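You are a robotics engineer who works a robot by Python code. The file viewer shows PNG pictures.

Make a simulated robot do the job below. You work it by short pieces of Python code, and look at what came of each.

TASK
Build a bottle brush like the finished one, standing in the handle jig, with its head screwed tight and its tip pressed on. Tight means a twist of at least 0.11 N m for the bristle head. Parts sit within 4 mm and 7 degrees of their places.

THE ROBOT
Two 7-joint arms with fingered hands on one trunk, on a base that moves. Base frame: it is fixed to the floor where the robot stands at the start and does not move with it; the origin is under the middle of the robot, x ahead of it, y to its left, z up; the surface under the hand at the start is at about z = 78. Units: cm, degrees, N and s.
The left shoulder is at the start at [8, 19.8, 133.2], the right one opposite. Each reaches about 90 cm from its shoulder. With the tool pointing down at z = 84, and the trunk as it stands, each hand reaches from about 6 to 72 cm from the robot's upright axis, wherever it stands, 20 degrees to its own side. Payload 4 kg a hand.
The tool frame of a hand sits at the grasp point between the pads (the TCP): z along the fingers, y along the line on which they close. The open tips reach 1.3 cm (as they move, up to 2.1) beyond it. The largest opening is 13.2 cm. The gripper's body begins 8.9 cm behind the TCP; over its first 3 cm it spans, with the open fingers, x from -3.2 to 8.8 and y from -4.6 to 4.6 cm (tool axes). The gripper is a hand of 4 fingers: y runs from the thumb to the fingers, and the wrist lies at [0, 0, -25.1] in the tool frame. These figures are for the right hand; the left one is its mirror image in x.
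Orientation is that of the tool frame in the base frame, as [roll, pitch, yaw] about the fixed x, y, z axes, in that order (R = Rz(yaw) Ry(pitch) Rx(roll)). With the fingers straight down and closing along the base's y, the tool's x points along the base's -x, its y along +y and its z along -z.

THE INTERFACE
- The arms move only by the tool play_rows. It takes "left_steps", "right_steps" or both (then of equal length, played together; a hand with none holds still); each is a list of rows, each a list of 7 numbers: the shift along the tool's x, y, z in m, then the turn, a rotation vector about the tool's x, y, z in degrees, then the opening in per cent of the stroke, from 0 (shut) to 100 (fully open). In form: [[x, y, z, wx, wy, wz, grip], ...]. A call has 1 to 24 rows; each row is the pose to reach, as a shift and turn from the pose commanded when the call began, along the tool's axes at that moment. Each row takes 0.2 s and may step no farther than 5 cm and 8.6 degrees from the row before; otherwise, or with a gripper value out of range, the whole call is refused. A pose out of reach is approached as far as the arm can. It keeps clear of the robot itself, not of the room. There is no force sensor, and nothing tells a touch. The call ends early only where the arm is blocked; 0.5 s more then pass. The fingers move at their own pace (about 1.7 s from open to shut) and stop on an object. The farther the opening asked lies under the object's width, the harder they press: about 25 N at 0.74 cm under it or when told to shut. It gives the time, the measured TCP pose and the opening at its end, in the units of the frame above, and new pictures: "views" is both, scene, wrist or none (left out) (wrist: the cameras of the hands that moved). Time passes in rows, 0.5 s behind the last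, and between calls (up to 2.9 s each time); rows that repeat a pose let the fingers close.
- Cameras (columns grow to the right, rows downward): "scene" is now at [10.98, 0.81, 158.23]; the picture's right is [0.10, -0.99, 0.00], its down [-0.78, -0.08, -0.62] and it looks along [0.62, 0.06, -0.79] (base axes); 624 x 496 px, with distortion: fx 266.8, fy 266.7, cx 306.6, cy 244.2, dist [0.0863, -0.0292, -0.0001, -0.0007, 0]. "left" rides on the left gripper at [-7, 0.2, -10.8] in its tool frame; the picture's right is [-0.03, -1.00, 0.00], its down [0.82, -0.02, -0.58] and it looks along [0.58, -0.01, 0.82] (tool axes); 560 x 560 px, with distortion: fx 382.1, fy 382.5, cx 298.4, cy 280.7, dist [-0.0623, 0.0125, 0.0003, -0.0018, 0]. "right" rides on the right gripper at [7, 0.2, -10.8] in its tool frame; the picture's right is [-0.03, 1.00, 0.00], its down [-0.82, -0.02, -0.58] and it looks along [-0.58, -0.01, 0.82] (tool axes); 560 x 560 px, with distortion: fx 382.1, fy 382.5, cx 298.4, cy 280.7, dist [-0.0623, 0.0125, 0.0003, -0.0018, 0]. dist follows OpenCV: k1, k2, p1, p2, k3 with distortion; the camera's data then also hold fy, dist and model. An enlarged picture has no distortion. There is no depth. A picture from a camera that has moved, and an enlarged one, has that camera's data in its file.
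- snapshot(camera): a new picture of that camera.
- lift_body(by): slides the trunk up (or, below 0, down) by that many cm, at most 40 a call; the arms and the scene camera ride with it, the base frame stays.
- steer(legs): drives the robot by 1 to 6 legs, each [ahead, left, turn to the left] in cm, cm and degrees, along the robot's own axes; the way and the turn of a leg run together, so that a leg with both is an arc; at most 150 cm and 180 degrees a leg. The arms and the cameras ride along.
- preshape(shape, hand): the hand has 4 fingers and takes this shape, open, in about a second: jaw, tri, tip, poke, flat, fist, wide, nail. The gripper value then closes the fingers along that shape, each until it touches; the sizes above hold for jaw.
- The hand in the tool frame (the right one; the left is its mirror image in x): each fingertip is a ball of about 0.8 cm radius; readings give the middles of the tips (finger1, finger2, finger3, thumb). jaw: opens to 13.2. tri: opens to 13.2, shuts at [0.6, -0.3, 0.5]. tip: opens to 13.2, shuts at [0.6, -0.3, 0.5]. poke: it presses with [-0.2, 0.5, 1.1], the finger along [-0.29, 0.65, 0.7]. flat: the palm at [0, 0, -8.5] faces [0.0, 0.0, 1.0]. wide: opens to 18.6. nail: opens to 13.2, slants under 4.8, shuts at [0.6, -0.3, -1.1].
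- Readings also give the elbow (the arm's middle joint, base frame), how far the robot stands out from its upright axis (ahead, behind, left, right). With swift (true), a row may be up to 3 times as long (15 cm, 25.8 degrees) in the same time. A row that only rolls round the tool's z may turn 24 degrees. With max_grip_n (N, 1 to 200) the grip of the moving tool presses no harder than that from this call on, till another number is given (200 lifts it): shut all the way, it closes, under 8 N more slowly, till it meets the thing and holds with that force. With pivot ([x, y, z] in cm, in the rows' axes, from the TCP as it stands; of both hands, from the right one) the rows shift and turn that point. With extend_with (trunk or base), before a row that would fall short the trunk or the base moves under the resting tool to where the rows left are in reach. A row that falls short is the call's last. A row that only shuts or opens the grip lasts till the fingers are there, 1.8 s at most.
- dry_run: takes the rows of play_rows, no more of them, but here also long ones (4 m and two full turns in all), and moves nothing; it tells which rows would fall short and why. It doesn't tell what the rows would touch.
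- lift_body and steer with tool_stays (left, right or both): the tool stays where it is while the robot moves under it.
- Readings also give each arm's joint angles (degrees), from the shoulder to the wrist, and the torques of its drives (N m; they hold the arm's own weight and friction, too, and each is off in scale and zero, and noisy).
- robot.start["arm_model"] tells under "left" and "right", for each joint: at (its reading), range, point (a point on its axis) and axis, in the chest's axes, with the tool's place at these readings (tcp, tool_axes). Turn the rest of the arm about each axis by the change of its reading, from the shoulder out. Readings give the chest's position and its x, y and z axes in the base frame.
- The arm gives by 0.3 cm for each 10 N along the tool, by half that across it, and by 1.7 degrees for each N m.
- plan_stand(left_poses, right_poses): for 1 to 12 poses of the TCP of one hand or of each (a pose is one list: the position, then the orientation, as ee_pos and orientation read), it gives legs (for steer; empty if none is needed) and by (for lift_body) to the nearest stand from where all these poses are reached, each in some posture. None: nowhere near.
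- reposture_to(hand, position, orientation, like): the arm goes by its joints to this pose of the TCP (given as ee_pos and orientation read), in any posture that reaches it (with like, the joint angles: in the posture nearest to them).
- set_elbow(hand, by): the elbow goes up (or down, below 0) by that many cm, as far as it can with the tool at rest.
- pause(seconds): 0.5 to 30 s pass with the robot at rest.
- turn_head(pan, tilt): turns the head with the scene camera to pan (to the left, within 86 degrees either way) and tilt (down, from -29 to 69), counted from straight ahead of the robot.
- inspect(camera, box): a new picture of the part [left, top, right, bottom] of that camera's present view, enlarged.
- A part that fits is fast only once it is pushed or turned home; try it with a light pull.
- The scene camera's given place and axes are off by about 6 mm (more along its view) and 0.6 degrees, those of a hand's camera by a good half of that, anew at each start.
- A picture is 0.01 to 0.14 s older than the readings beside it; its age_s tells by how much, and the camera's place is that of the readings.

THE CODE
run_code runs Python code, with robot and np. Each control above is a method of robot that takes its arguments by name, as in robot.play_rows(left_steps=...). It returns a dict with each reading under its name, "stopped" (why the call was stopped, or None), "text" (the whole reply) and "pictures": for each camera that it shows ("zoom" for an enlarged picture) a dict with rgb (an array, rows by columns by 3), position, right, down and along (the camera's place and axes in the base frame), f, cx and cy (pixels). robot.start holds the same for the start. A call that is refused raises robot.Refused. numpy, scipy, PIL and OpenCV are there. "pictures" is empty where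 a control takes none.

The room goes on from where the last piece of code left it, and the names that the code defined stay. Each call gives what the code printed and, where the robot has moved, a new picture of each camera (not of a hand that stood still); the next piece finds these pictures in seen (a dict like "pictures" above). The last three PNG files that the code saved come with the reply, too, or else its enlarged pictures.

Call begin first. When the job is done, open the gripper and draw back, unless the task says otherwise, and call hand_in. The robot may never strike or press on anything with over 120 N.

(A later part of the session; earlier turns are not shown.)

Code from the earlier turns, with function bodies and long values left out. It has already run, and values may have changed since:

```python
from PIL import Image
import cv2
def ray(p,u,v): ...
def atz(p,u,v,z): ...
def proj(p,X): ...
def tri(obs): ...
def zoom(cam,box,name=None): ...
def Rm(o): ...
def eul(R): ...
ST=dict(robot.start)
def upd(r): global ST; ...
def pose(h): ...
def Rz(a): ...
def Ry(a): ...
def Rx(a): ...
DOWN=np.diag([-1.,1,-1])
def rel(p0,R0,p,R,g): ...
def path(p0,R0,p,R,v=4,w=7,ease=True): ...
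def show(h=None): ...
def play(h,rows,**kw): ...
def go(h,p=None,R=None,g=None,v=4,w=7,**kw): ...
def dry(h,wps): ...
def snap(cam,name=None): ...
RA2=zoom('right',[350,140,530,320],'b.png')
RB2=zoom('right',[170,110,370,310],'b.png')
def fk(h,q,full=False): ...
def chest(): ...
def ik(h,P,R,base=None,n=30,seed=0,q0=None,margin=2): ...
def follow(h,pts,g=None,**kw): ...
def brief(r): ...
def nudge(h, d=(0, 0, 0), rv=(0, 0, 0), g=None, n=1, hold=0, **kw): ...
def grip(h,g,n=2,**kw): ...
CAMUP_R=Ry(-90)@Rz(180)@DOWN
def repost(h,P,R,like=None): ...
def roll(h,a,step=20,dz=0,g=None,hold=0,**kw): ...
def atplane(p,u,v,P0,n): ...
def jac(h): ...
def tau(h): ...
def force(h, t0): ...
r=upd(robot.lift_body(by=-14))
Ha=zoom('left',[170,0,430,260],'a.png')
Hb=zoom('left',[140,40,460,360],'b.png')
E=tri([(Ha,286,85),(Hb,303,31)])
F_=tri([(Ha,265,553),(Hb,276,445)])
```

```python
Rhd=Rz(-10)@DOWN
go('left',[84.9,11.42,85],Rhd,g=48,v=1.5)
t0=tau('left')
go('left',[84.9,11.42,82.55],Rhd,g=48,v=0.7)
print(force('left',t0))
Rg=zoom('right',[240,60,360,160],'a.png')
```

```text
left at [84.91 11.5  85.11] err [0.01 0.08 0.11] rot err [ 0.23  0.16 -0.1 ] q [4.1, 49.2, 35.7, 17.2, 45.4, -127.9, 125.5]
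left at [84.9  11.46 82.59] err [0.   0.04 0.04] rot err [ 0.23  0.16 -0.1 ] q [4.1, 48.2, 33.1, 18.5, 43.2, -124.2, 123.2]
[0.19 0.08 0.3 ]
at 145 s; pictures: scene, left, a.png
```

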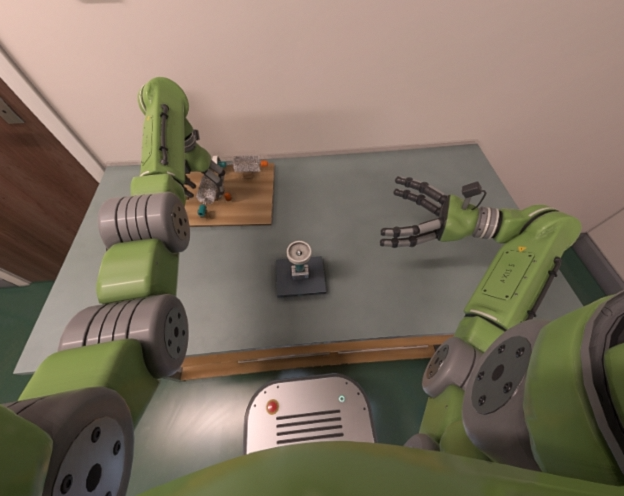

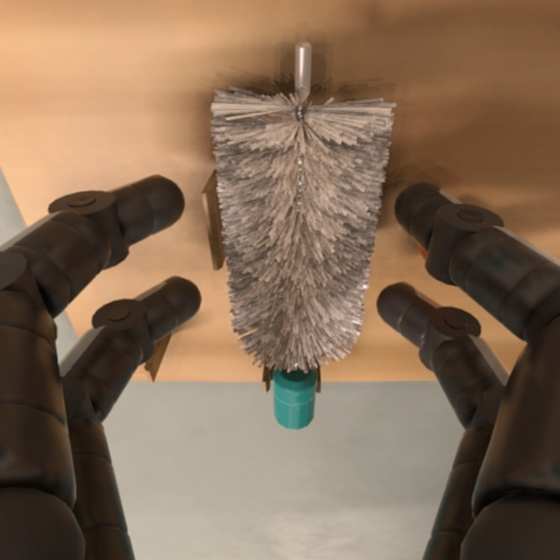

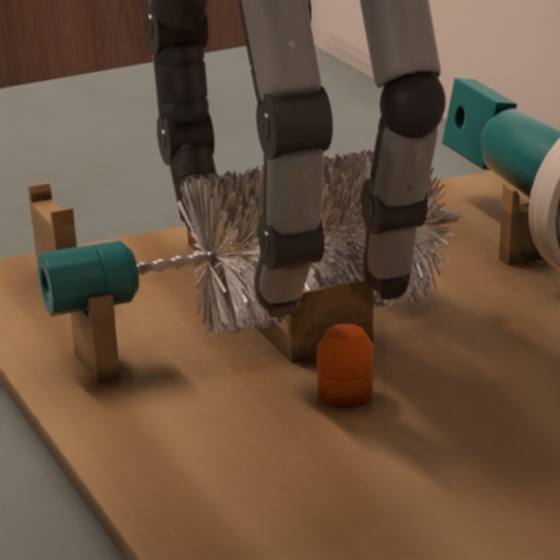

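```python
nudge('left',(-0.05,-0.3,-0.15),rv=(0,0,-0.7))
grip('left',0,n=3,max_grip_n=8)
print(force('left',t0))
Rg=zoom('right',[240,60,360,160],'a.png')
```

```text
left opening 3.68 tips [[-1.75, 2.99, 0.53], [1.84, 2.7, 0.46], [1.79, -2.51, 0.5], [-1.7, -2.37, 0.51]]
[-0.23 -1.66 -0.24]
at 147 s; pictures: scene, left, a.png
```

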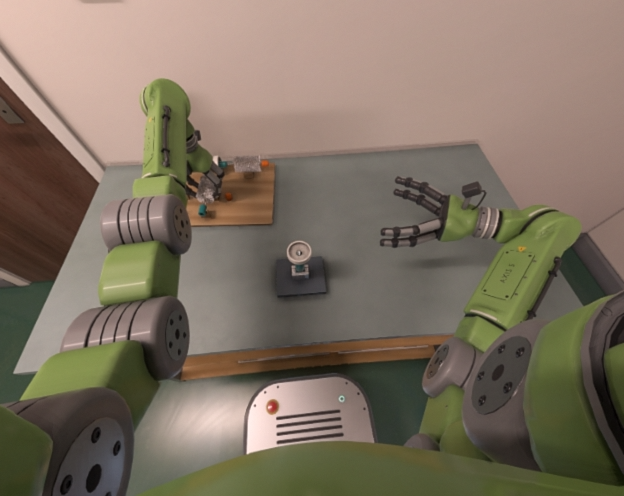

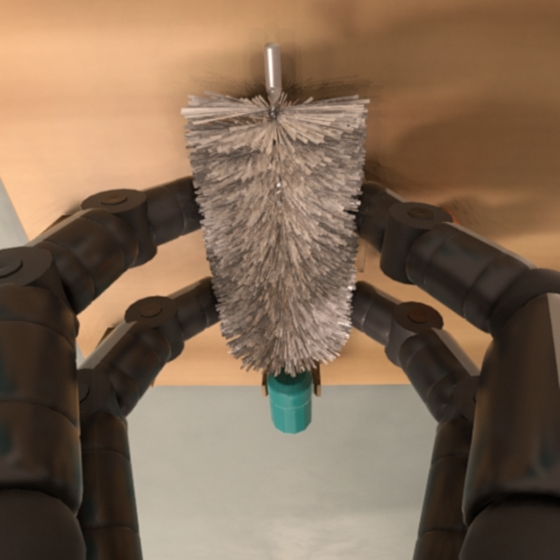

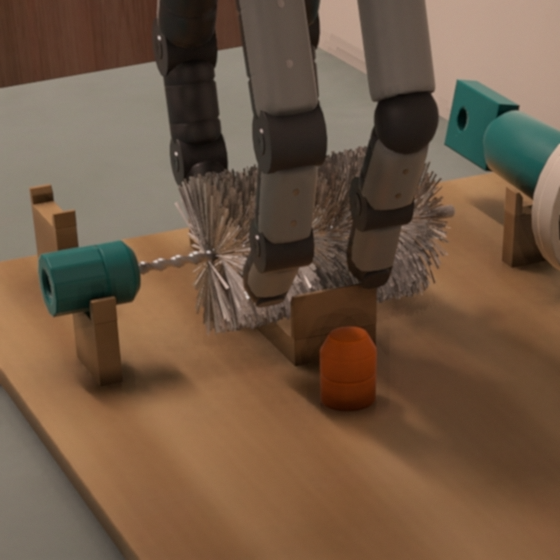

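```python
nudge('left',(0,0,2),n=4)
print(ST['left_opening'],ST['left_fingertips'])
nudge('left',(-1,0,4),n=4)
print(ST['left_opening'],ST['left_fingertips']);show('left')
Rg=zoom('right',[230,10,370,150],'a.png')
```

```text
3.68 [[-1.82, 2.87, 0.49], [1.84, 2.7, 0.46], [1.79, -2.51, 0.5], [-1.7, -2.37, 0.51]]
3.68 [[-1.82, 2.87, 0.49], [1.84, 2.7, 0.46], [1.79, -2.51, 0.5], [-1.7, -2.37, 0.51]]
left pos [83.8, 10.93, 88.35] ori [179.9, 0.2, 169.4] open 3.68 q [3.6, 46.0, 46.0, 13.7, 49.0, -133.3, 129.0] elb [53.0, 11.25, 108.92]
at 149 s; pictures: scene, left, a.png
```

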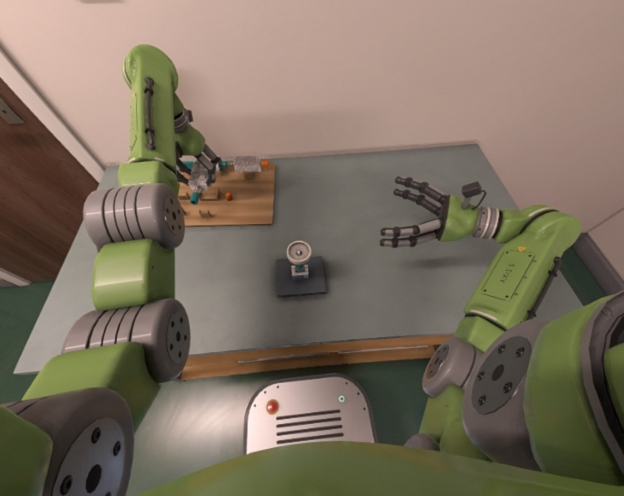

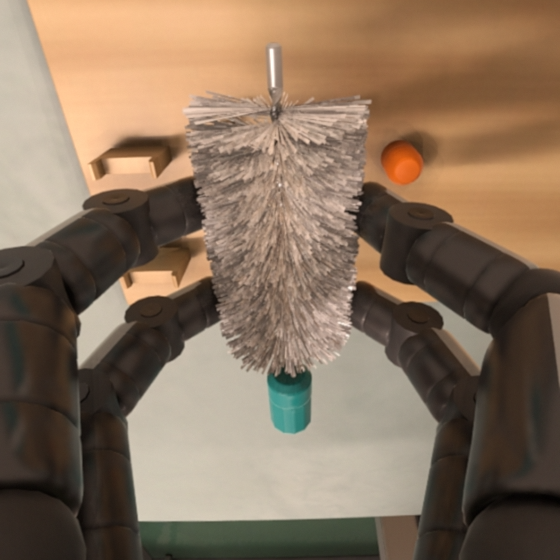

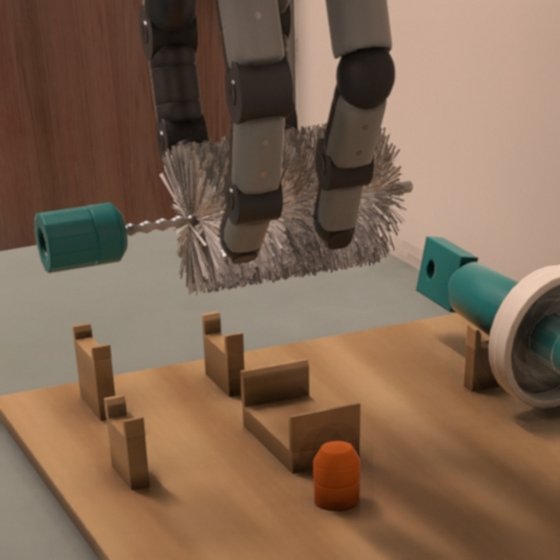

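```python
r=upd(robot.lift_body(by=20));brief(r)
r=upd(robot.steer(legs=[[-7,-0.5,0]]));brief(r);show()
RL=Rz(-65)@Ry(-90)@DOWN
dry('left',[([68,6,106],Rz(-60)@Ry(-20)@DOWN),([60,-2,106],RL),([54.5,-11,103],RL),([54.5,-11,98],RL)])
```

```text
trunk travel left (down, up): [-77.3, 6.7] | robot x, y, heading: [14.8, -7.83, -4.0] | chest position: [15.42, -7.93, 136.25]
trunk travel left (down, up): [-77.1, 6.9] | robot x, y, heading: [7.97, -7.95, -4.1] | chest position: [7.85, -7.76, 136.06]
left pos [76.47, 11.14, 108.71] ori [-180.0, 0.3, 169.4] open 3.68 q [3.7, 46.3, 45.9, 13.6, 49.5, -133.9, 129.3] elb [46.19, 11.12, 129.09]
right pos [51.46, -33.27, 115.12] ori [179.0, -80.2, 61.4] open 13.22 q [43.1, -36.3, 91.0, 48.5, 137.9, -140.1, 64.6] elb [18.57, -32.18, 115.96]
every row is in reach
left fingertips at the last pose, as now bent (base frame): [[57.6, -10.4, 99.5], [57.4, -10.4, 95.9], [52.7, -12.6, 95.9], [52.8, -12.6, 99.5]]
at 154 s; pictures: scene, right, left
```

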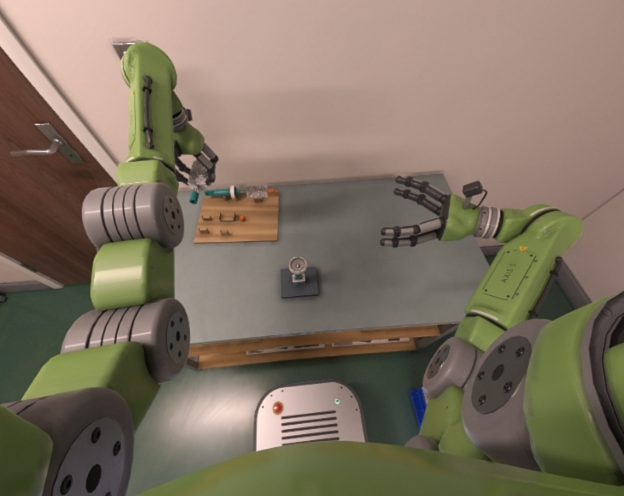

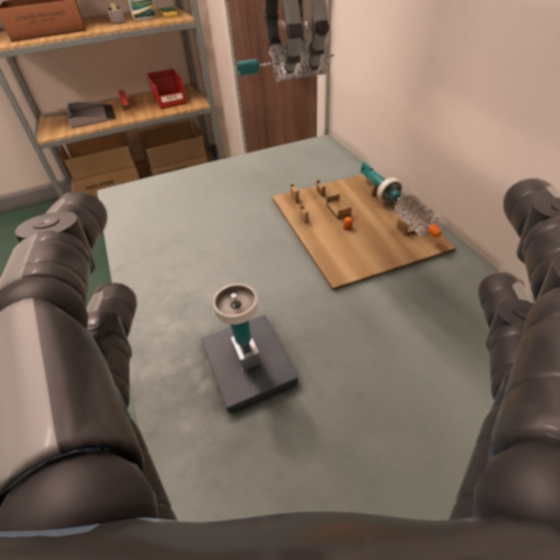

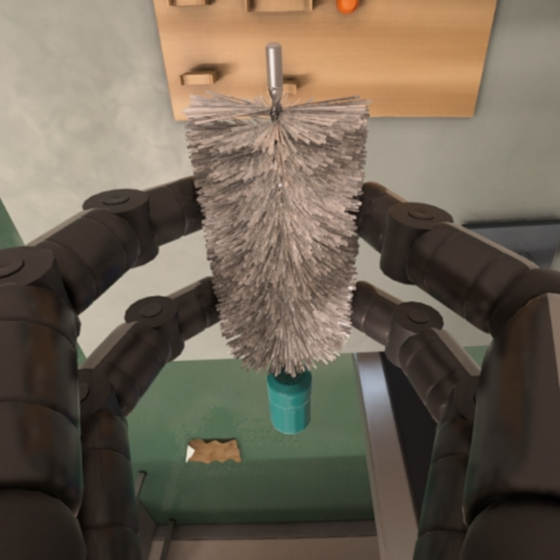

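```python
RL=Rz(-55)@Ry(-90)@DOWN
go('left',[68,6,106],Rz(-55)@Ry(-25)@DOWN,v=2.5,w=5)
go('left',[59,-3,106],RL,v=2.5,w=5)
go('left',[54.45,-11.0,103],RL,v=2.5,w=5)
for yaw in (35,45,55):
    P=np.array([54.7,-11.4,96])-16*(Rz(yaw)@[1,0,0])
    print(yaw,P,ik('right',P,Rz(yaw)@Ry(-10)@CAMUP_R,q0=ST['right_joint angles']))
dry('right',[(np.array([54.7,-11.4,96])-17*(Rz(45)@[1,0,0]),Rz(45)@Ry(-10)@CAMUP_R)])
```

```text
left at [ 68.34   6.01 105.7 ] err [ 0.34  0.01 -0.3 ] rot err [ 0.01  0.34 -0.13] q [8.3, -2.4, 74.5, 46.8, 70.5, -132.1, 87.4]
left at [ 59.16  -3.09 105.98] err [ 0.16 -0.09 -0.02] rot err [ 0.29 -0.08  0.3 ] q [16.9, -38.1, 51.3, 82.0, 110.5, -80.0, 28.3]
STOPPED stopped in row 2 (left hand): the arm was blocked (arm near the robot's body); the commanded pose is now the measured one
!! ["stopped in row 2 (left hand): the arm was blocked (arm near the robot's body); the commanded pose is now the measured one"]
left at [ 58.82  -3.85 105.59] err [4.37 7.15 2.59] rot err [0.3  0.02 0.2 ] q [15.3, -38.4, 50.0, 85.2, 109.0, -78.2, 29.5]
35 [ 41.59 -20.58  96.  ] [array([  41.52,  -38.63,    1.22,  106.45,  134.69, -102.4 ,    9.49])]
45 [ 43.39 -22.71  96.  ] [array([  43.44,  -32.49,   10.79,   95.8 ,  138.13, -116.82,   23.8 ])]
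55 [ 45.52 -24.51  96.  ] [array([  41.2 ,  -34.03,   38.45,   68.22,  142.87, -128.68,   30.4 ])]
every row is in reach
right fingertips at the last pose, as now bent (base frame): [[47.9, -28.5, 97.9], [48.3, -28.0, 94.3], [37.9, -17.6, 94.3], [37.4, -18.0, 97.9]]
at 161 s; pictures: scene, right, left
```

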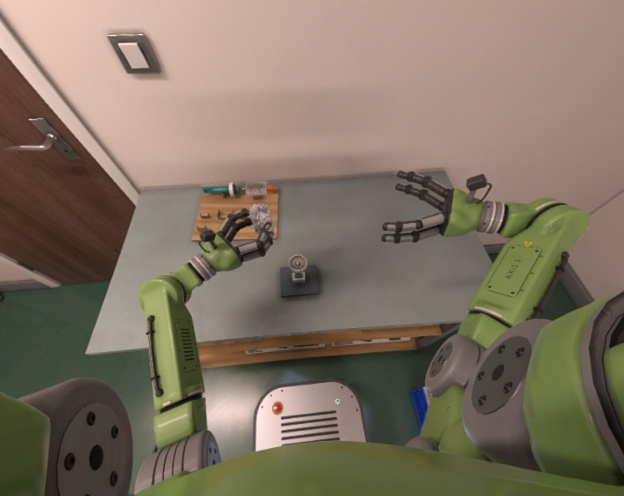

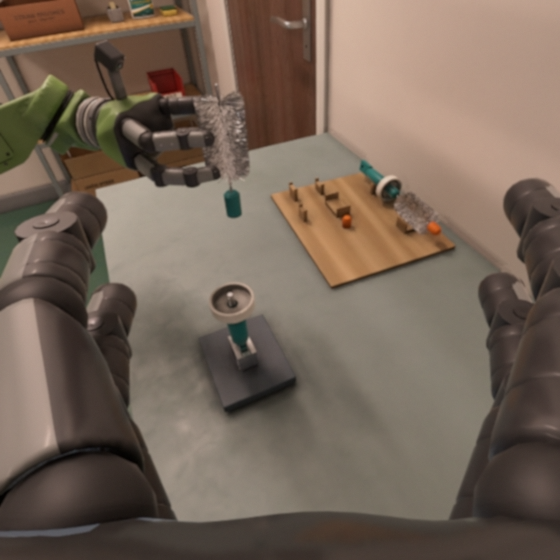

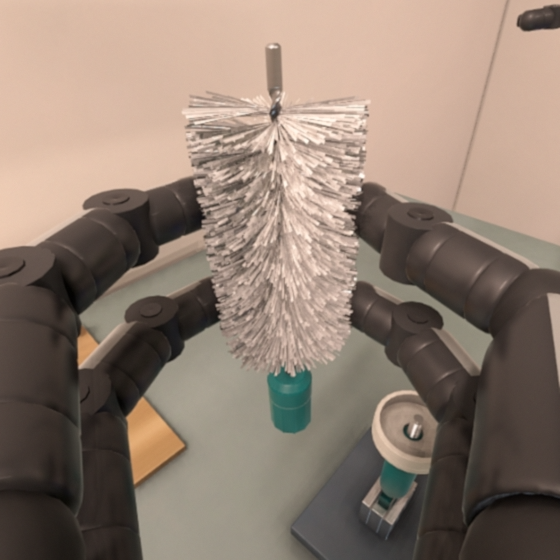

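```python
print(ST['left_elbow'],ST['left_joint torques'])
go('left',[61,-2,106],RL,v=2)
r=upd(robot.steer(legs=[[-7,-0.5,0]]));brief(r);show()
dry('left',[([54.45,-11,104],RL),([54.5,-11,98],RL)])
```

```text
[13.83, 10.8, 105.67] [0.56, 4.63, 9.37, 6.8, 1.06, 0.5, 0.1]
left at [ 60.87  -2.07 106.06] err [-0.13 -0.07  0.06] rot err [ 0.29 -0.08  0.2 ] q [18.1, -33.8, 50.3, 81.5, 110.2, -81.8, 31.8]
trunk travel left (down, up): [-75.5, 8.5] | robot x, y, heading: [1.0, -7.94, -3.8] | chest position: [0.6, -7.82, 134.5]
left pos [53.35, -2.03, 106.12] ori [48.6, 90.0, -6.6] open 3.68 q [18.1, -33.4, 50.2, 81.1, 110.5, -82.0, 32.0] elb [9.61, 11.17, 105.66]
right pos [44.39, -33.25, 114.79] ori [179.4, -80.0, 60.7] open 13.22 q [43.1, -36.9, 94.1, 47.1, 138.4, -140.3, 66.0] elb [11.77, -32.08, 114.96]
every row is in reach
left fingertips at the last pose, as now bent (base frame): [[57.5, -9.7, 99.7], [57.3, -9.9, 96.1], [53.0, -12.9, 96.1], [53.2, -12.7, 99.7]]
at 164 s; pictures: scene, right, left
```

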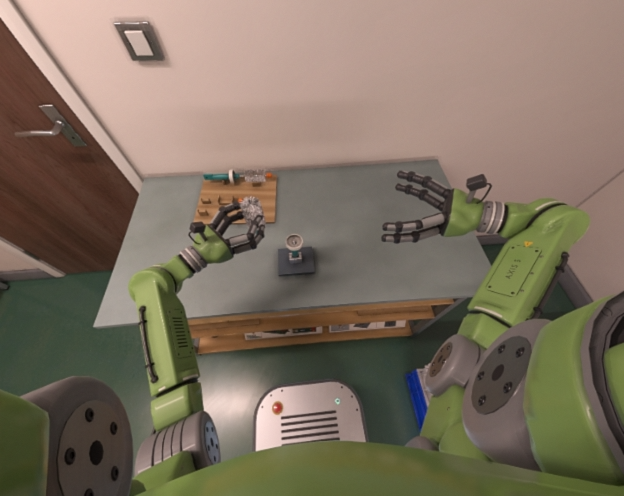

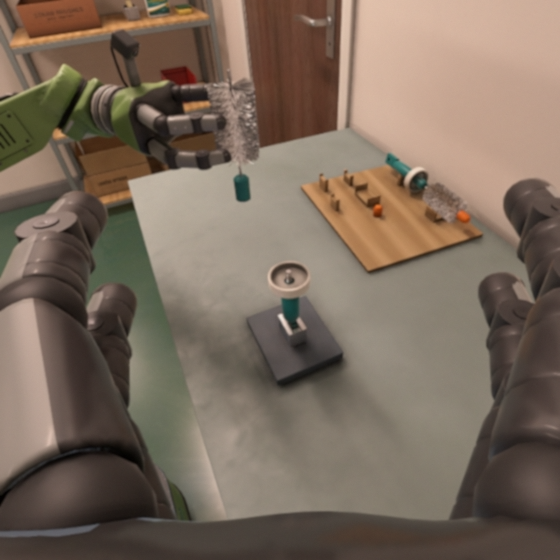

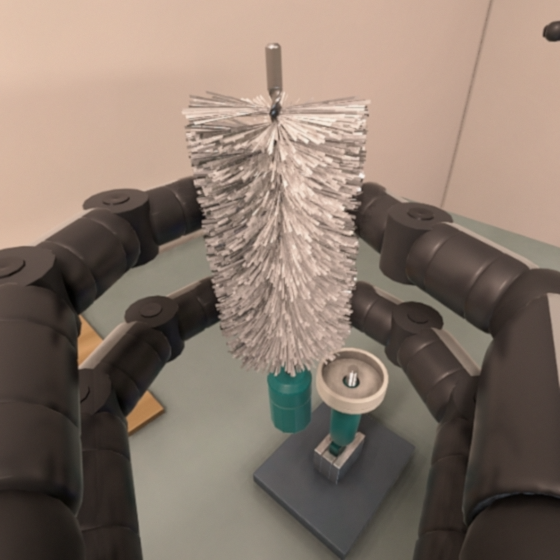

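```python
r=upd(robot.lift_body(by=5));brief(r)
go('left',[54.45,-11.0,103],RL,v=2.5)
RO2=Rz(42)@Ry(-12)@CAMUP_R
go('right',np.array([54.7,-11.4,96])-17*(Rz(42)@[1,0,0]),RO2,v=3)
show()
Ra=zoom('right',[170,0,430,330],'a.png')
La=zoom('left',[200,340,380,520],'b.png')
```

```text
trunk travel left (down, up): [-80.5, 3.5] | robot x, y, heading: [1.05, -7.94, -3.8] | chest position: [1.07, -7.87, 139.27]
left at [ 54.43 -11.11 102.85] err [-0.02 -0.11 -0.15] rot err [-0. -0.  0.] q [0.5, -27.0, 39.5, 73.2, 109.7, -60.4, 10.6]
STOPPED stopped in row 2 (right hand): the arm was blocked (arm near the robot's body); the commanded pose is now the measured one
!! ["stopped in row 2 (right hand): the arm was blocked (arm near the robot's body); the commanded pose is now the measured one"]
right at [ 44.73 -32.69 118.41] err [ 2.66 -9.91 22.41] rot err [-16.23  13.29  17.11] q [42.9, -35.9, 85.9, 56.7, 138.2, -137.8, 67.0]
left pos [54.62, -11.02, 102.61] ori [-138.1, 90.0, 166.8] open 3.68 q [0.6, -29.7, 45.2, 69.7, 110.1, -60.6, 10.2] elb [10.28, 11.45, 108.9]
right pos [44.73, -32.69, 118.41] ori [179.9, -81.1, 59.4] open 13.22 q [42.9, -35.9, 85.9, 56.7, 138.2, -137.8, 67.0] elb [11.09, -31.97, 117.23]
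at 168 s; pictures: scene, right, left, a.png, b.png
```

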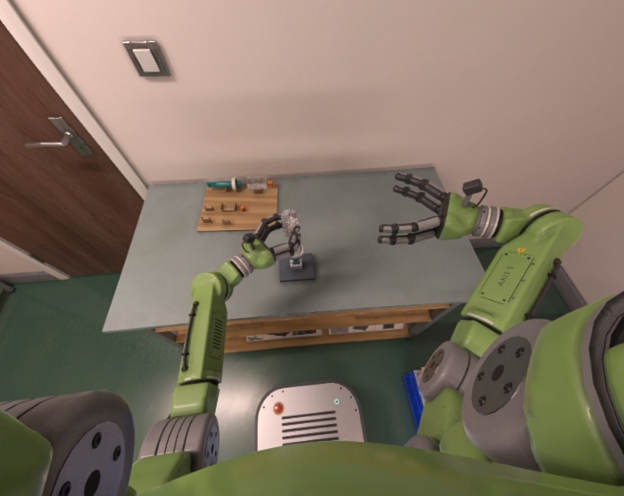

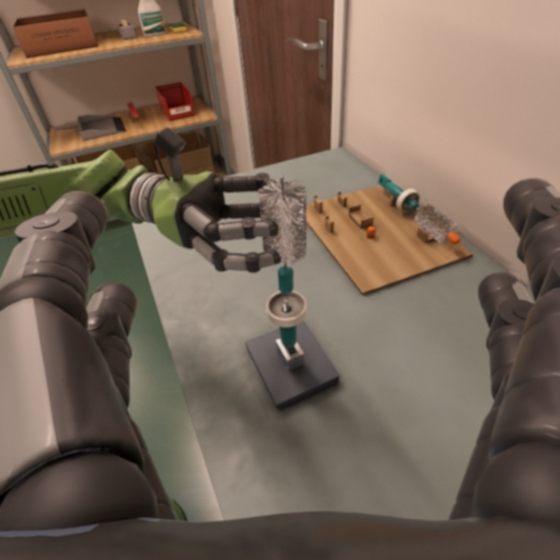

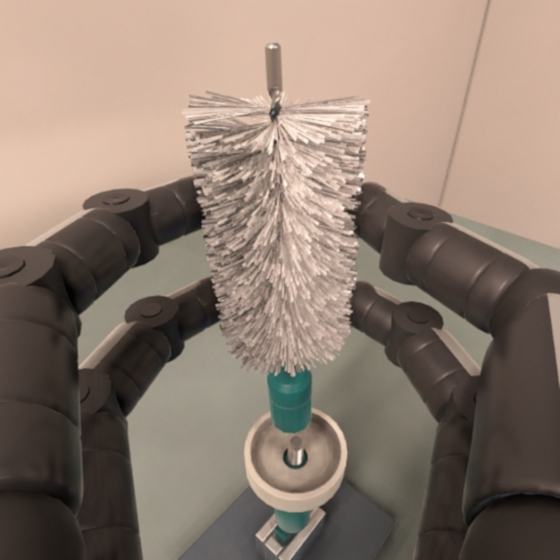

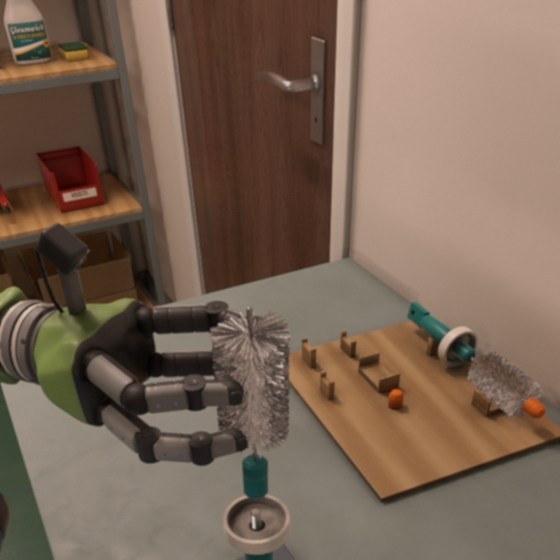

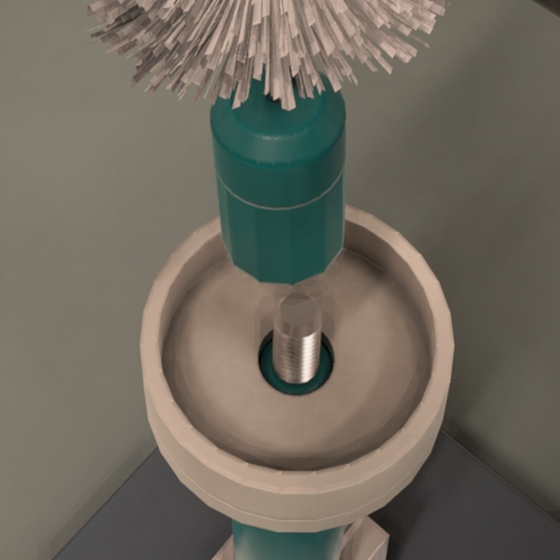

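```python
go('right',[52,-31,116],Rz(58)@Ry(5)@CAMUP_R,v=2.5)
go('right',[49,-28,98],Rz(58)@Ry(-5)@CAMUP_R,v=3)
RO2=Rz(50)@Ry(-12)@CAMUP_R
go('right',np.array([54.7,-11.4,96])-16*(Rz(50)@[1,0,0]),RO2,v=2)
show()
Ra=zoom('right',[170,0,430,330],'a.png')
La=zoom('left',[200,340,380,520],'b.png')
```

```text
right at [ 52.08 -31.22 116.03] err [ 0.08 -0.22  0.03] rot err [-0.02 -0.04  0.  ] q [34.1, -23.3, 75.6, 50.2, 127.2, -119.8, 52.6]
right at [ 48.87 -27.93  97.91] err [-0.13  0.07 -0.09] rot err [-0.16 -0.24  0.19] q [33.0, -15.7, 48.6, 36.7, 133.3, -119.1, 20.0]
right at [ 44.39 -23.56  96.18] err [-0.03  0.1   0.18] rot err [-0.01  0.3  -0.28] q [30.2, -29.9, 47.8, 43.8, 138.8, -110.0, 6.8]
left pos [54.44, -11.0, 102.72] ori [-121.1, 89.9, -175.9] open 3.68 q [0.5, -30.4, 46.0, 70.5, 109.4, -60.4, 11.2] elb [9.77, 11.37, 108.23]
right pos [44.39, -23.56, 96.18] ori [-1.1, -78.2, -129.2] open 13.22 q [30.2, -29.9, 47.8, 43.8, 138.8, -110.0, 6.8] elb [7.53, -27.99, 108.62]
at 173 s; pictures: scene, right, left, a.png, b.png
```

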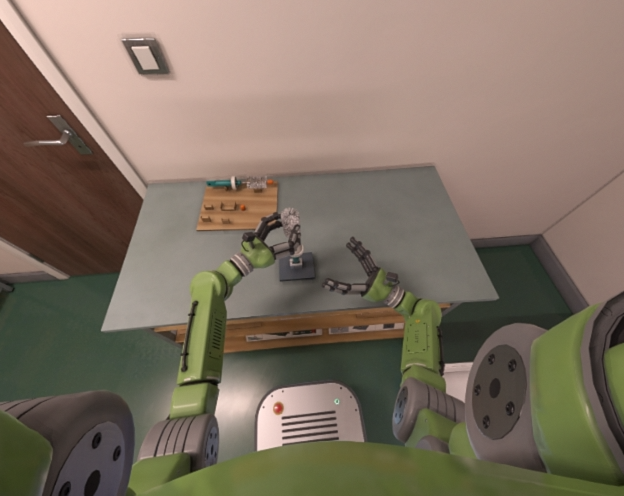

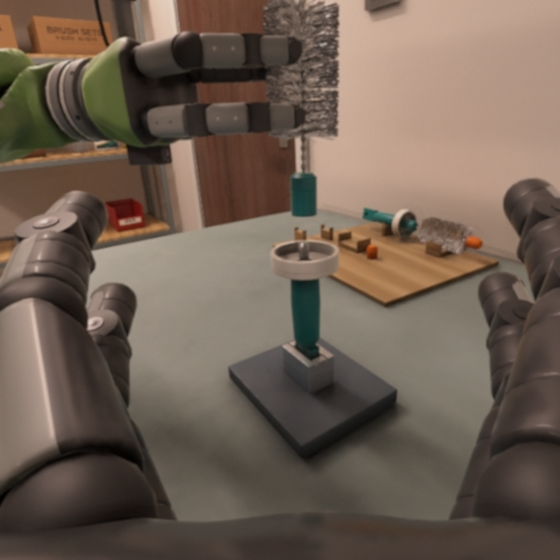

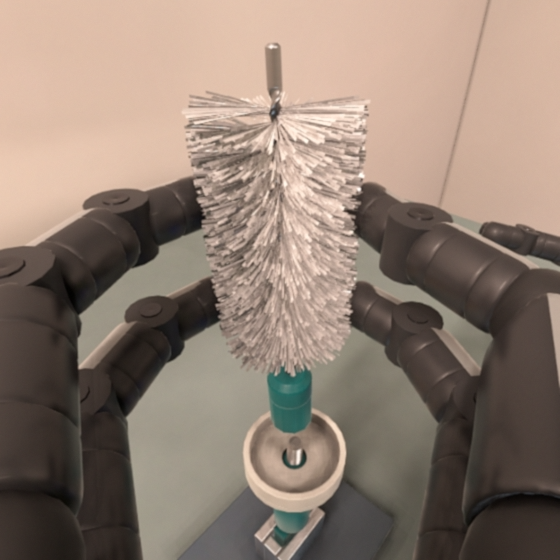

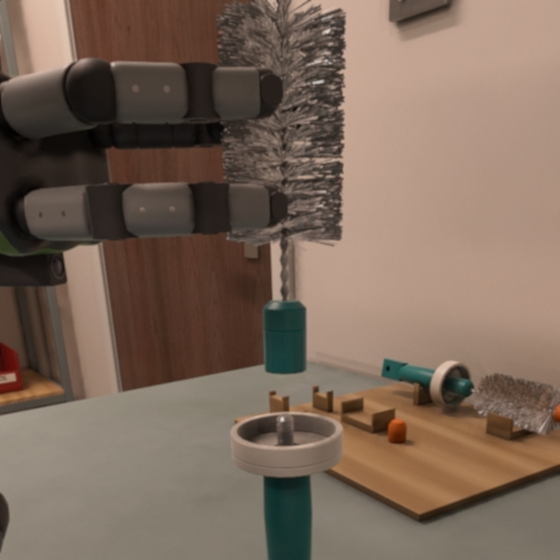

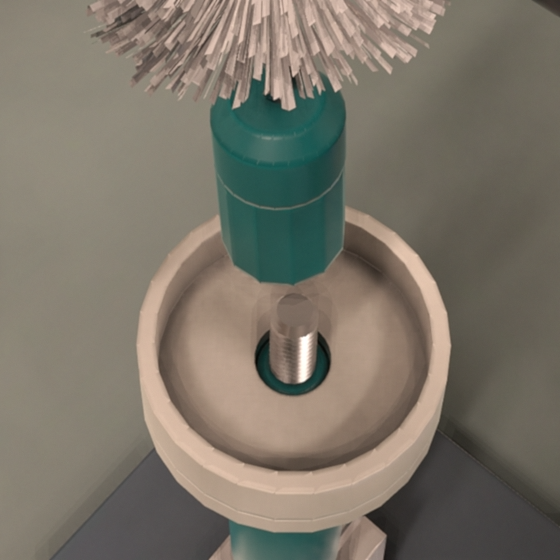

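```python
Ra2=zoom('right',[250,160,360,290],'a.png')
S=np.array([54.7,-11.4,91.95])
nL=Rz(-55)@[1,0,0]; sL=Rz(-55)@[0,1,0]; nR=Rz(50)@[1,0,0]; sR=Rz(50)@[0,1,0]
L=snap('left')
for nm,p,uv in [('wire top',L,(273,45)),('ferrule bot',La,(283,243)),('stud top',La,(294,312))]:
    X=atplane(p,*uv,S,nL);print('L',nm,X,(X-S)@sL)
for nm,p,uv in [('wire',Ra,(283,10)),('wire2',Ra,(284,270)),('ferrule bot',Ra,(285,368)),('stud top',Ra,(285,419)),('handle',Ra,(288,550))]:
    X=atplane(p,*uv,S,nR);print('R',nm,X,(X-S)@sR)
```

```text
L wire top [ 55.43 -10.89 109.01] 0.8931825038934994
L ferrule bot [ 54.86 -11.29  93.44] 0.194516860556957
L stud top [ 54.68 -11.41  91.5 ] -0.022680652535133083
R wire [ 55.16 -11.78 107.31] -0.5984565707658106
R wire2 [ 55.02 -11.67  98.3 ] -0.41325336634153154
R ferrule bot [ 54.97 -11.63  94.12] -0.35523858806184205
R stud top [ 54.93 -11.59  91.73] -0.2979593333997337
R handle [ 54.92 -11.58  84.77] -0.2834401369662717
at 173 s; pictures: a.png
```

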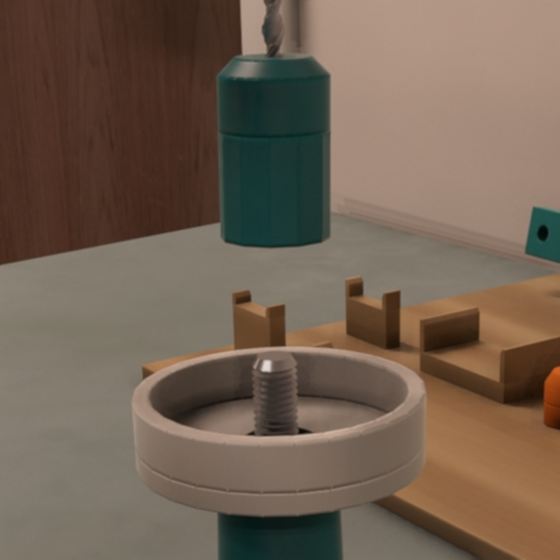

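```python
nudge('left',(-0.53,-0.295,0),rv=(1.14,-2.33,0),n=3)
nudge('left',(0,0,-1.7),n=3);show('left')
Ra2=zoom('right',[250,160,360,290],'a.png')
La=zoom('left',[220,350,360,490],'b.png')
```

```text
left pos [53.79, -11.3, 100.93] ori [84.4, 87.6, 29.3] open 3.68 q [-0.1, -29.1, 42.7, 69.6, 111.9, -60.0, 4.7] elb [9.39, 11.27, 108.19]
at 175 s; pictures: scene, left, a.png, b.png
```

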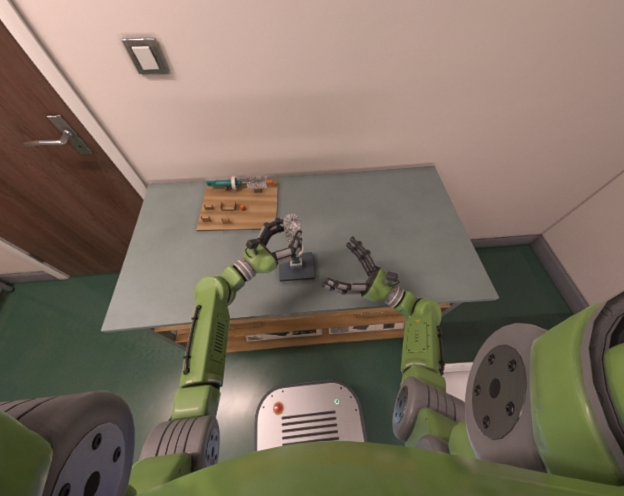

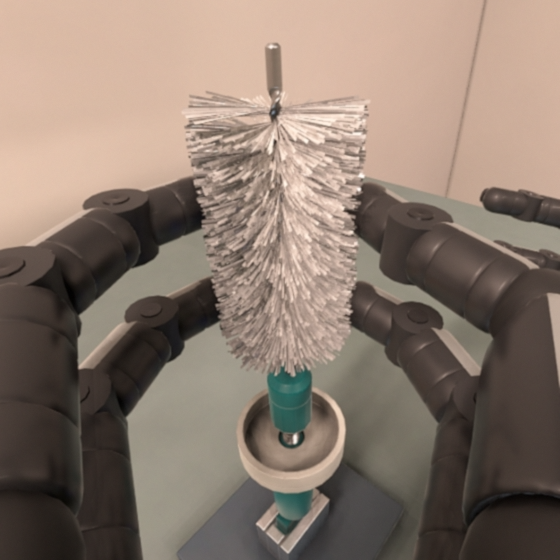

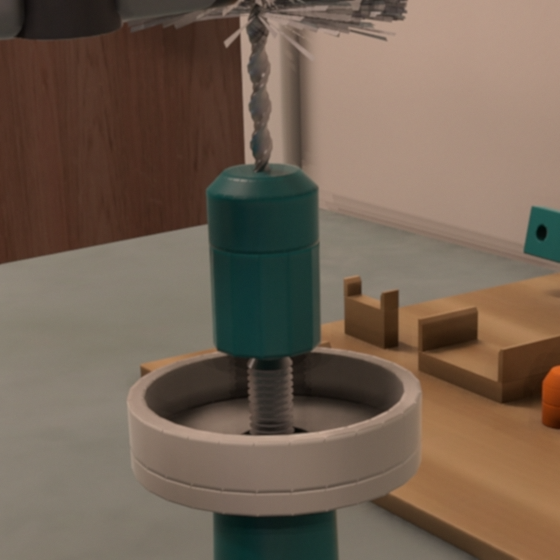

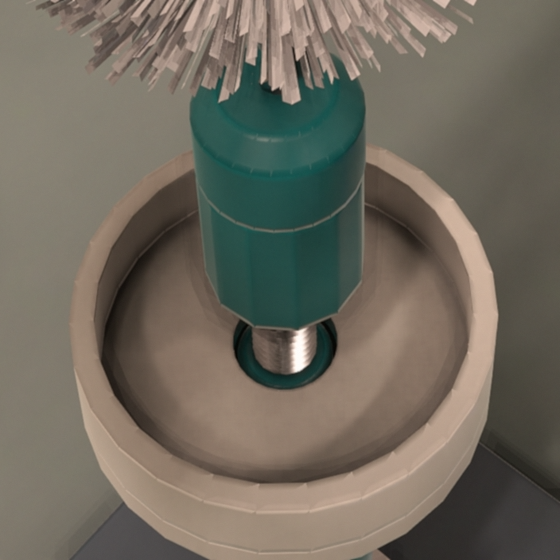

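```python
t0=tau('left')
for i in range(7):
    nudge('left',(0.01 if i==0 else 0,-0.03 if i==0 else 0,-0.2),n=1);F=force('left',t0);print(ST['left_ee_pos'],F)
    if F[2]<-2.5:break
Ra2=zoom('right',[250,160,360,290],'a.png')
La=zoom('left',[220,350,360,490],'b.png')
```

```text
[53.91, -11.29, 100.74] [-0.27  0.1   0.18]
[54.03, -11.37, 100.49] [-0.2   0.    0.14]
[54.01, -11.4, 100.24] [-0.44  0.24  0.17]
[53.92, -11.41, 100.31] [-0.37  0.17  0.09]
[53.89, -11.46, 99.79] [-0.35  0.26  0.09]
[53.91, -11.31, 99.79] [-0.91  0.93  0.28]
[53.91, -11.33, 99.57] [-0.5   0.28 -1.84]
at 179 s; pictures: scene, left, a.png, b.png
```

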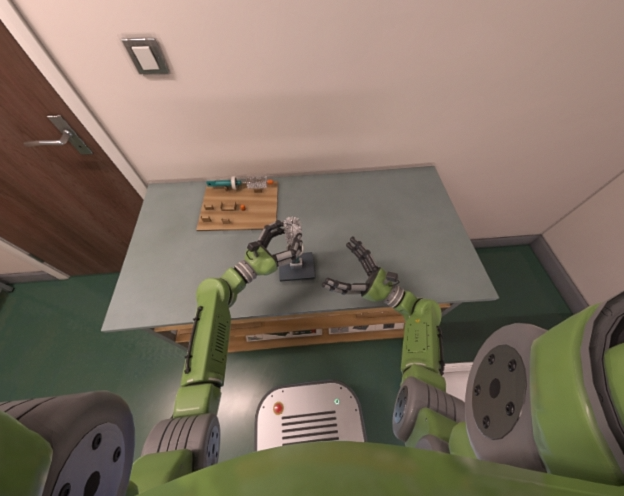

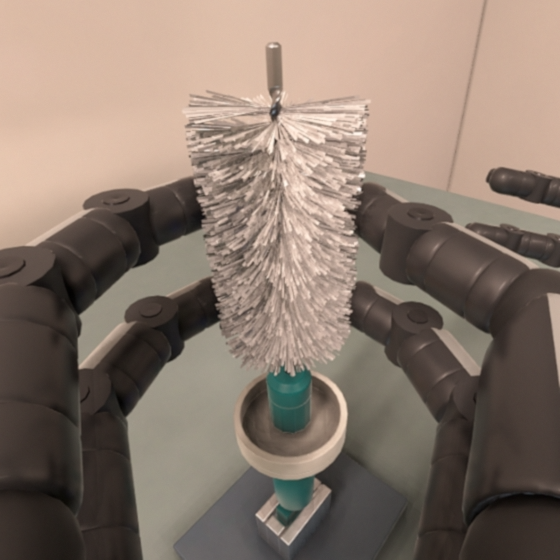

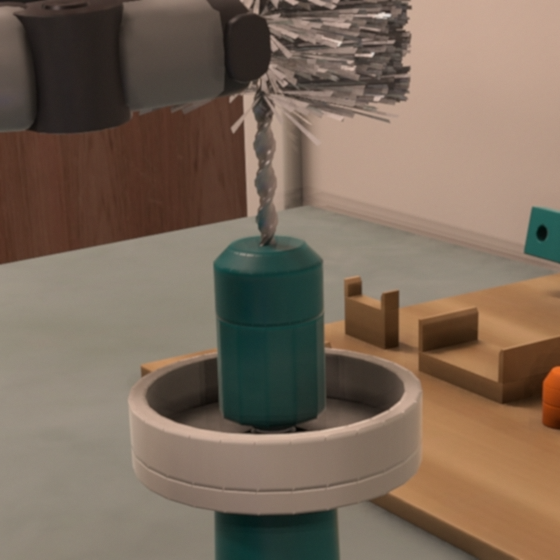

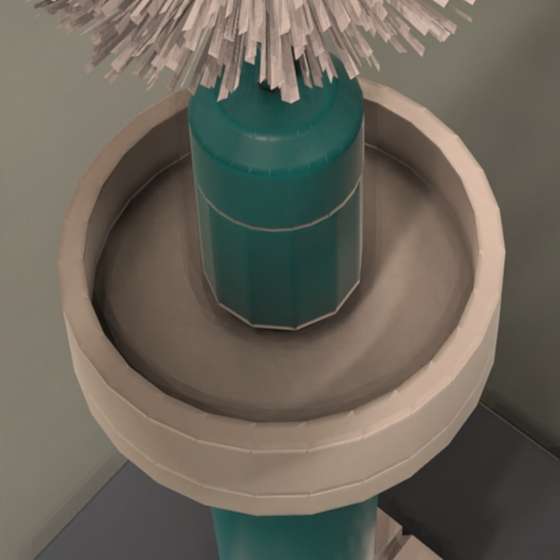

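```python
nudge('left',(0,0,-0.15),n=1);print(ST['left_ee_pos'],force('left',t0))
Rb=zoom('right',[250,160,360,290],'a.png')
nudge('left',(0,0,0.2),n=1);print(ST['left_ee_pos'],force('left',t0))
grip('left',42,n=2)
Rc=zoom('right',[170,0,430,330],'b.png')
```

```text
[53.92, -11.33, 99.55] [ 0.   -0.52 -3.62]
[53.91, -11.35, 99.57] [-0.31  0.04 -1.42]
left opening 5.52 tips [[-1.73, 3.55, 0.48], [1.79, 3.49, 0.49], [1.79, -3.45, 0.48], [-1.77, -3.49, 0.59]]
at 181 s; pictures: scene, left, a.png, b.png
```

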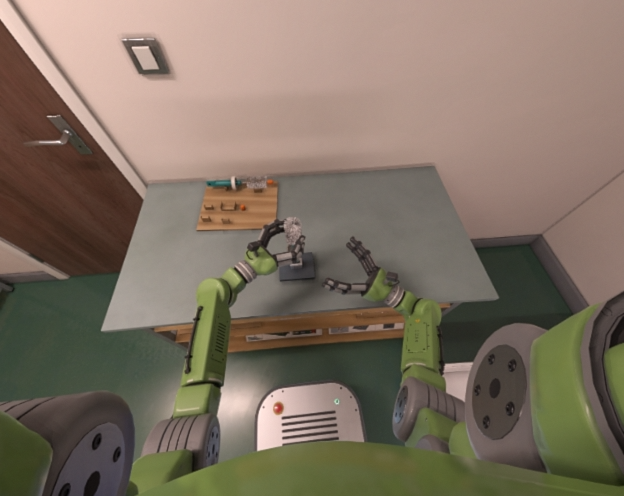

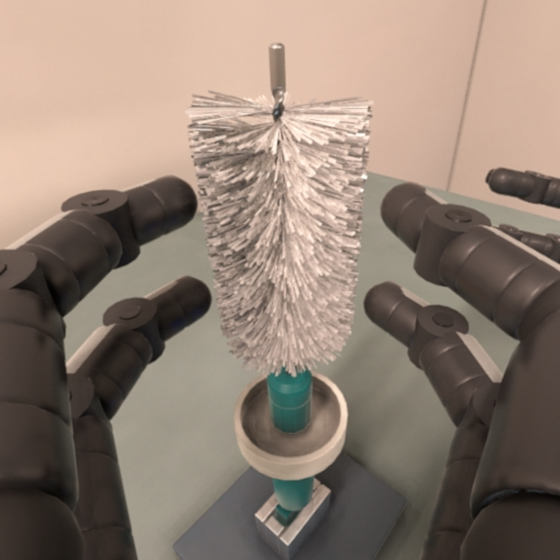

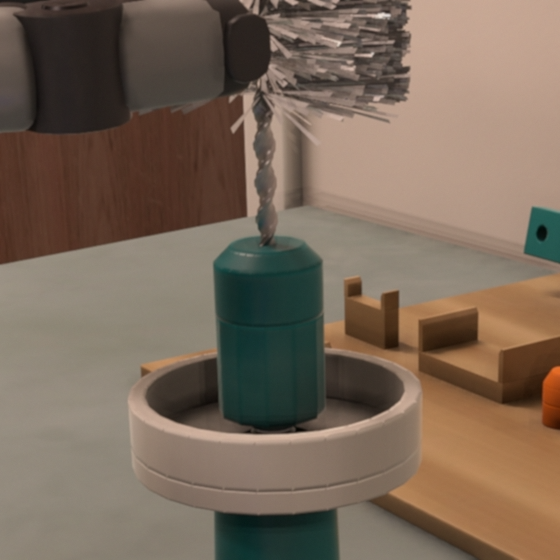

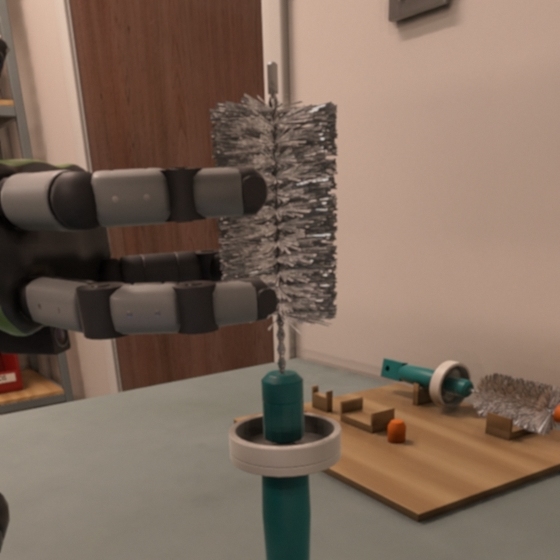

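```python
grip('left',70,n=1)
p,R=pose('left');go('left',p-nL*8,R,v=2)
RLO=Rz(-55)@Ry(-102)@DOWN
go('left',S-nL*11+[0,0,4.5],RLO,g=100,v=2)
Ld=snap('left')
print('wire top',tri([(Rc,272,64),(seen['left'],277,45)]))
for z in (110,102.5):
    for yaw in (0,90,180): print(z,yaw,ik('right',[54.7,-11.4,z],Rz(yaw)@DOWN,n=6))
show()
```

```text
left opening 9.08 tips [[-1.79, 5.38, 0.61], [1.8, 5.31, 0.57], [1.83, -5.36, 0.46], [-1.83, -5.38, 0.48]]
left at [49.28 -4.81 99.65] err [-0.04 -0.01  0.06] rot err [0. 0. 0.] q [14.0, -36.1, 42.0, 74.5, 116.5, -77.3, 8.7]
left at [48.36 -2.41 96.43] err [-0.03 -0.02 -0.02] rot err [-0.08 -0.4   0.13] q [18.9, -24.8, 30.4, 61.0, 137.2, -91.8, -0.9]
wire top (array([ 54.73, -11.55, 105.73]), [0.19497818283198504, 0.19497818283197918])
110 0 [array([-23.54,  14.04,  75.3 ,  26.17, 113.69, 155.24,  43.22]), array([ -23.53,   13.91,   76.32,   24.76,   65.06, -153.82,   -5.4 ])]
110 90 [array([-23.53,  14.  ,  75.34,  26.16, 113.69, 155.24, -46.78]), array([ -23.53,   13.91,   76.07,   25.17,   65.41, -154.23,  -95.05])]
110 180 [array([ -23.52,   13.69,   80.41,   18.75,   60.48, -148.38,  170.  ])]
102.5 0 [array([-23.54,   9.98,  64.98,  34.8 , 124.78, 141.68,  54.32]), array([ -23.53,    9.4 ,   67.76,   31.39,   53.42, -139.29,  -17.04])]
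102.5 90 [array([-23.53,   9.94,  65.03,  34.78, 124.79, 141.67, -35.68]), array([ -23.53,    9.52,   66.97,   32.43,   53.96, -140.01, -106.51])]
102.5 180 [array([ -23.52,    8.73,   72.15,   25.6 ,   50.65, -135.42,  160.18])]
left pos [48.36, -2.41, 96.43] ori [1.3, 77.7, -53.6] open 13.17 q [18.9, -24.8, 30.4, 61.0, 137.2, -91.8, -0.9] elb [8.35, 10.72, 106.48]
right pos [44.56, -23.47, 96.21] ori [-1.0, -78.2, -129.2] open 13.22 q [30.1, -29.6, 47.7, 43.6, 138.8, -109.9, 6.7] elb [7.59, -28.19, 108.71]
at 184 s; pictures: scene, left
```

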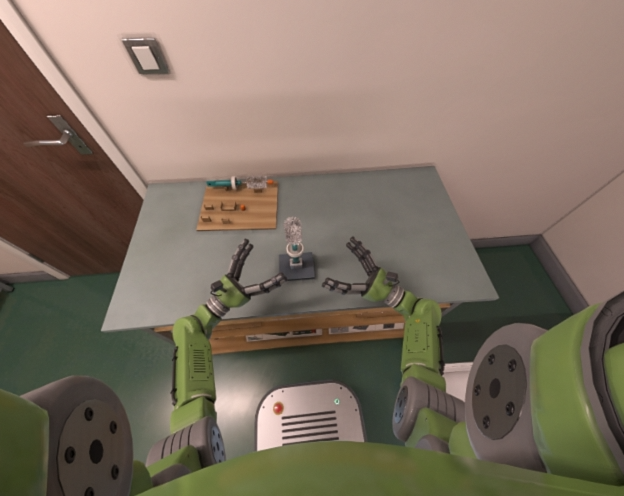

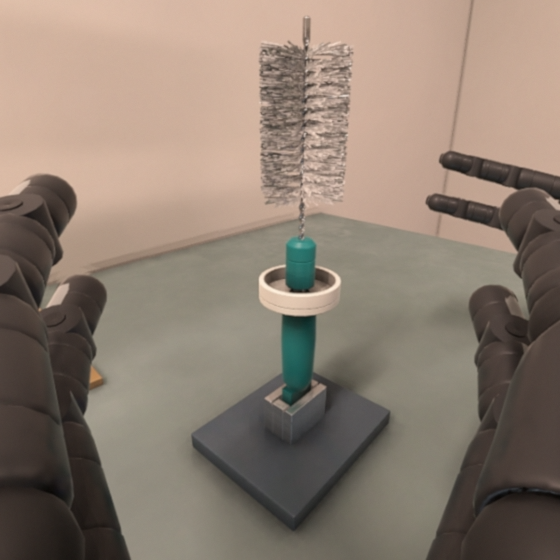

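```python
Rtop=Rz(-130)@DOWN
wps=[([50,-28,102],Rz(50)@Ry(15)@CAMUP_R),([54,-27,109],Rz(50)@Ry(60)@CAMUP_R),([56,-22,110],Rtop),([54.7,-11.45,110],Rtop)]
dry('right',wps)
for P,R in wps:
    r=go('right',P,R,g=60,v=2.5,w=6)
    if np.linalg.norm(pose('right')[0]-P)>1: break
Rd=zoom('right',[170,80,430,340],'a.png')
```

```text
every row is in reach
right fingertips at the last pose, as now bent (base frame): [[61.4, -15.0, 109.5], [59.1, -17.7, 109.5], [47.8, -8.2, 109.4], [50.1, -5.4, 109.5]]
right at [ 50.03 -28.18 101.76] err [ 0.03 -0.18 -0.24] rot err [ 0.2  -0.23  0.01] q [30.9, -35.5, 67.7, 56.4, 107.2, -102.1, 31.5]
right at [ 53.99 -26.86 109.13] err [-0.01  0.14  0.13] rot err [ 0.13  0.   -0.05] q [8.5, -21.6, 87.4, 53.4, 73.2, -128.7, 83.7]
right at [ 56.04 -22.12 109.91] err [ 0.04 -0.12 -0.09] rot err [-0.35 -0.1  -0.2 ] q [-11.1, 8.7, 84.1, 20.8, 61.4, -149.8, 108.9]
right at [ 54.47 -11.34 110.04] err [-0.23  0.11  0.04] rot err [ 0.12  0.29 -0.2 ] q [-23.5, 12.8, 83.4, 16.1, 59.8, -147.3, 119.3]
at 193 s; pictures: scene, right, a.png
```

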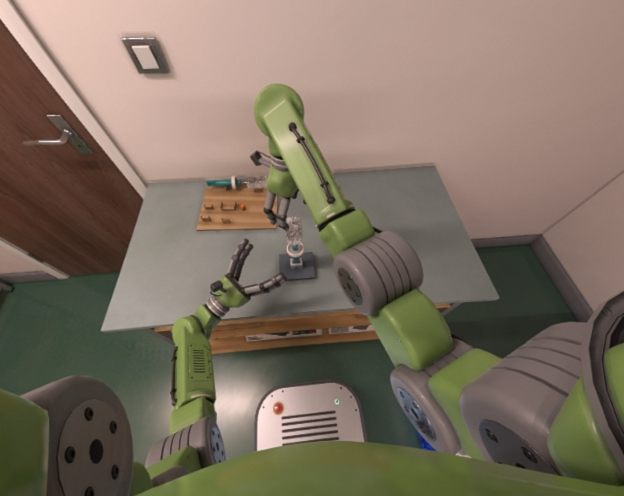

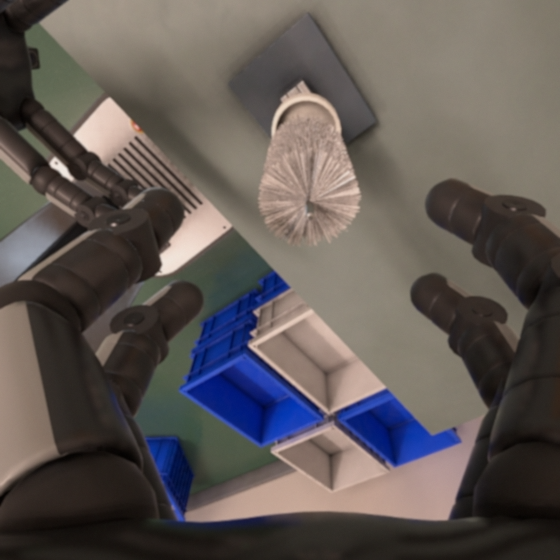

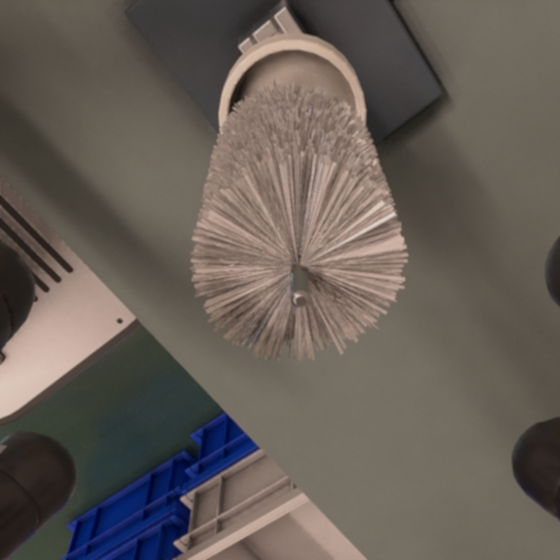

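```python
print(tri([(Rd,299,298),(Ld,306,18)]))
go('right',[54.7,-11.45,102.6],Rtop,v=2)
ims=[];ps=[]
def wz():
    p=zoom('right',[250,240,370,360]);ps.append((p,pose('right')));ims.append(cv2.resize(p['rgb'],(420,420)))
wz()
for i in range(3):
    roll('right',-90);wz();print(ST['right_ee_pos'],ST['right_orientation'],ST['right_joint angles'],ST['right_joint torques'][-1])
Image.fromarray(np.vstack([np.hstack(ims[:2]),np.hstack(ims[2:])])).save('a.png')
snap('left','b.png');
```

```text
(array([ 54.81, -11.77, 105.87]), [0.0038465784217129755, 0.0038465784217182075])
right at [ 54.83 -11.62 102.57] err [ 0.13 -0.17 -0.03] rot err [-0.01  0.14  0.4 ] q [-23.2, 8.5, 73.2, 24.8, 50.8, -135.6, 109.7]
[54.77, -11.53, 102.61] [179.7, 0.1, 140.6] [-23.4, 10.8, 60.7, 41.4, 60.0, -147.8, 28.7] 0.07
[54.81, -11.51, 102.54] [180.0, 0.0, -129.5] [-23.2, 11.5, 58.9, 42.8, 61.1, -149.0, -60.2] 0.08
[54.8, -11.46, 102.52] [179.9, -0.1, -39.7] [-23.4, 13.0, 53.6, 48.1, 63.9, -152.6, -147.1] 0.07
at 198 s; pictures: scene, right, a.png, b.png
```

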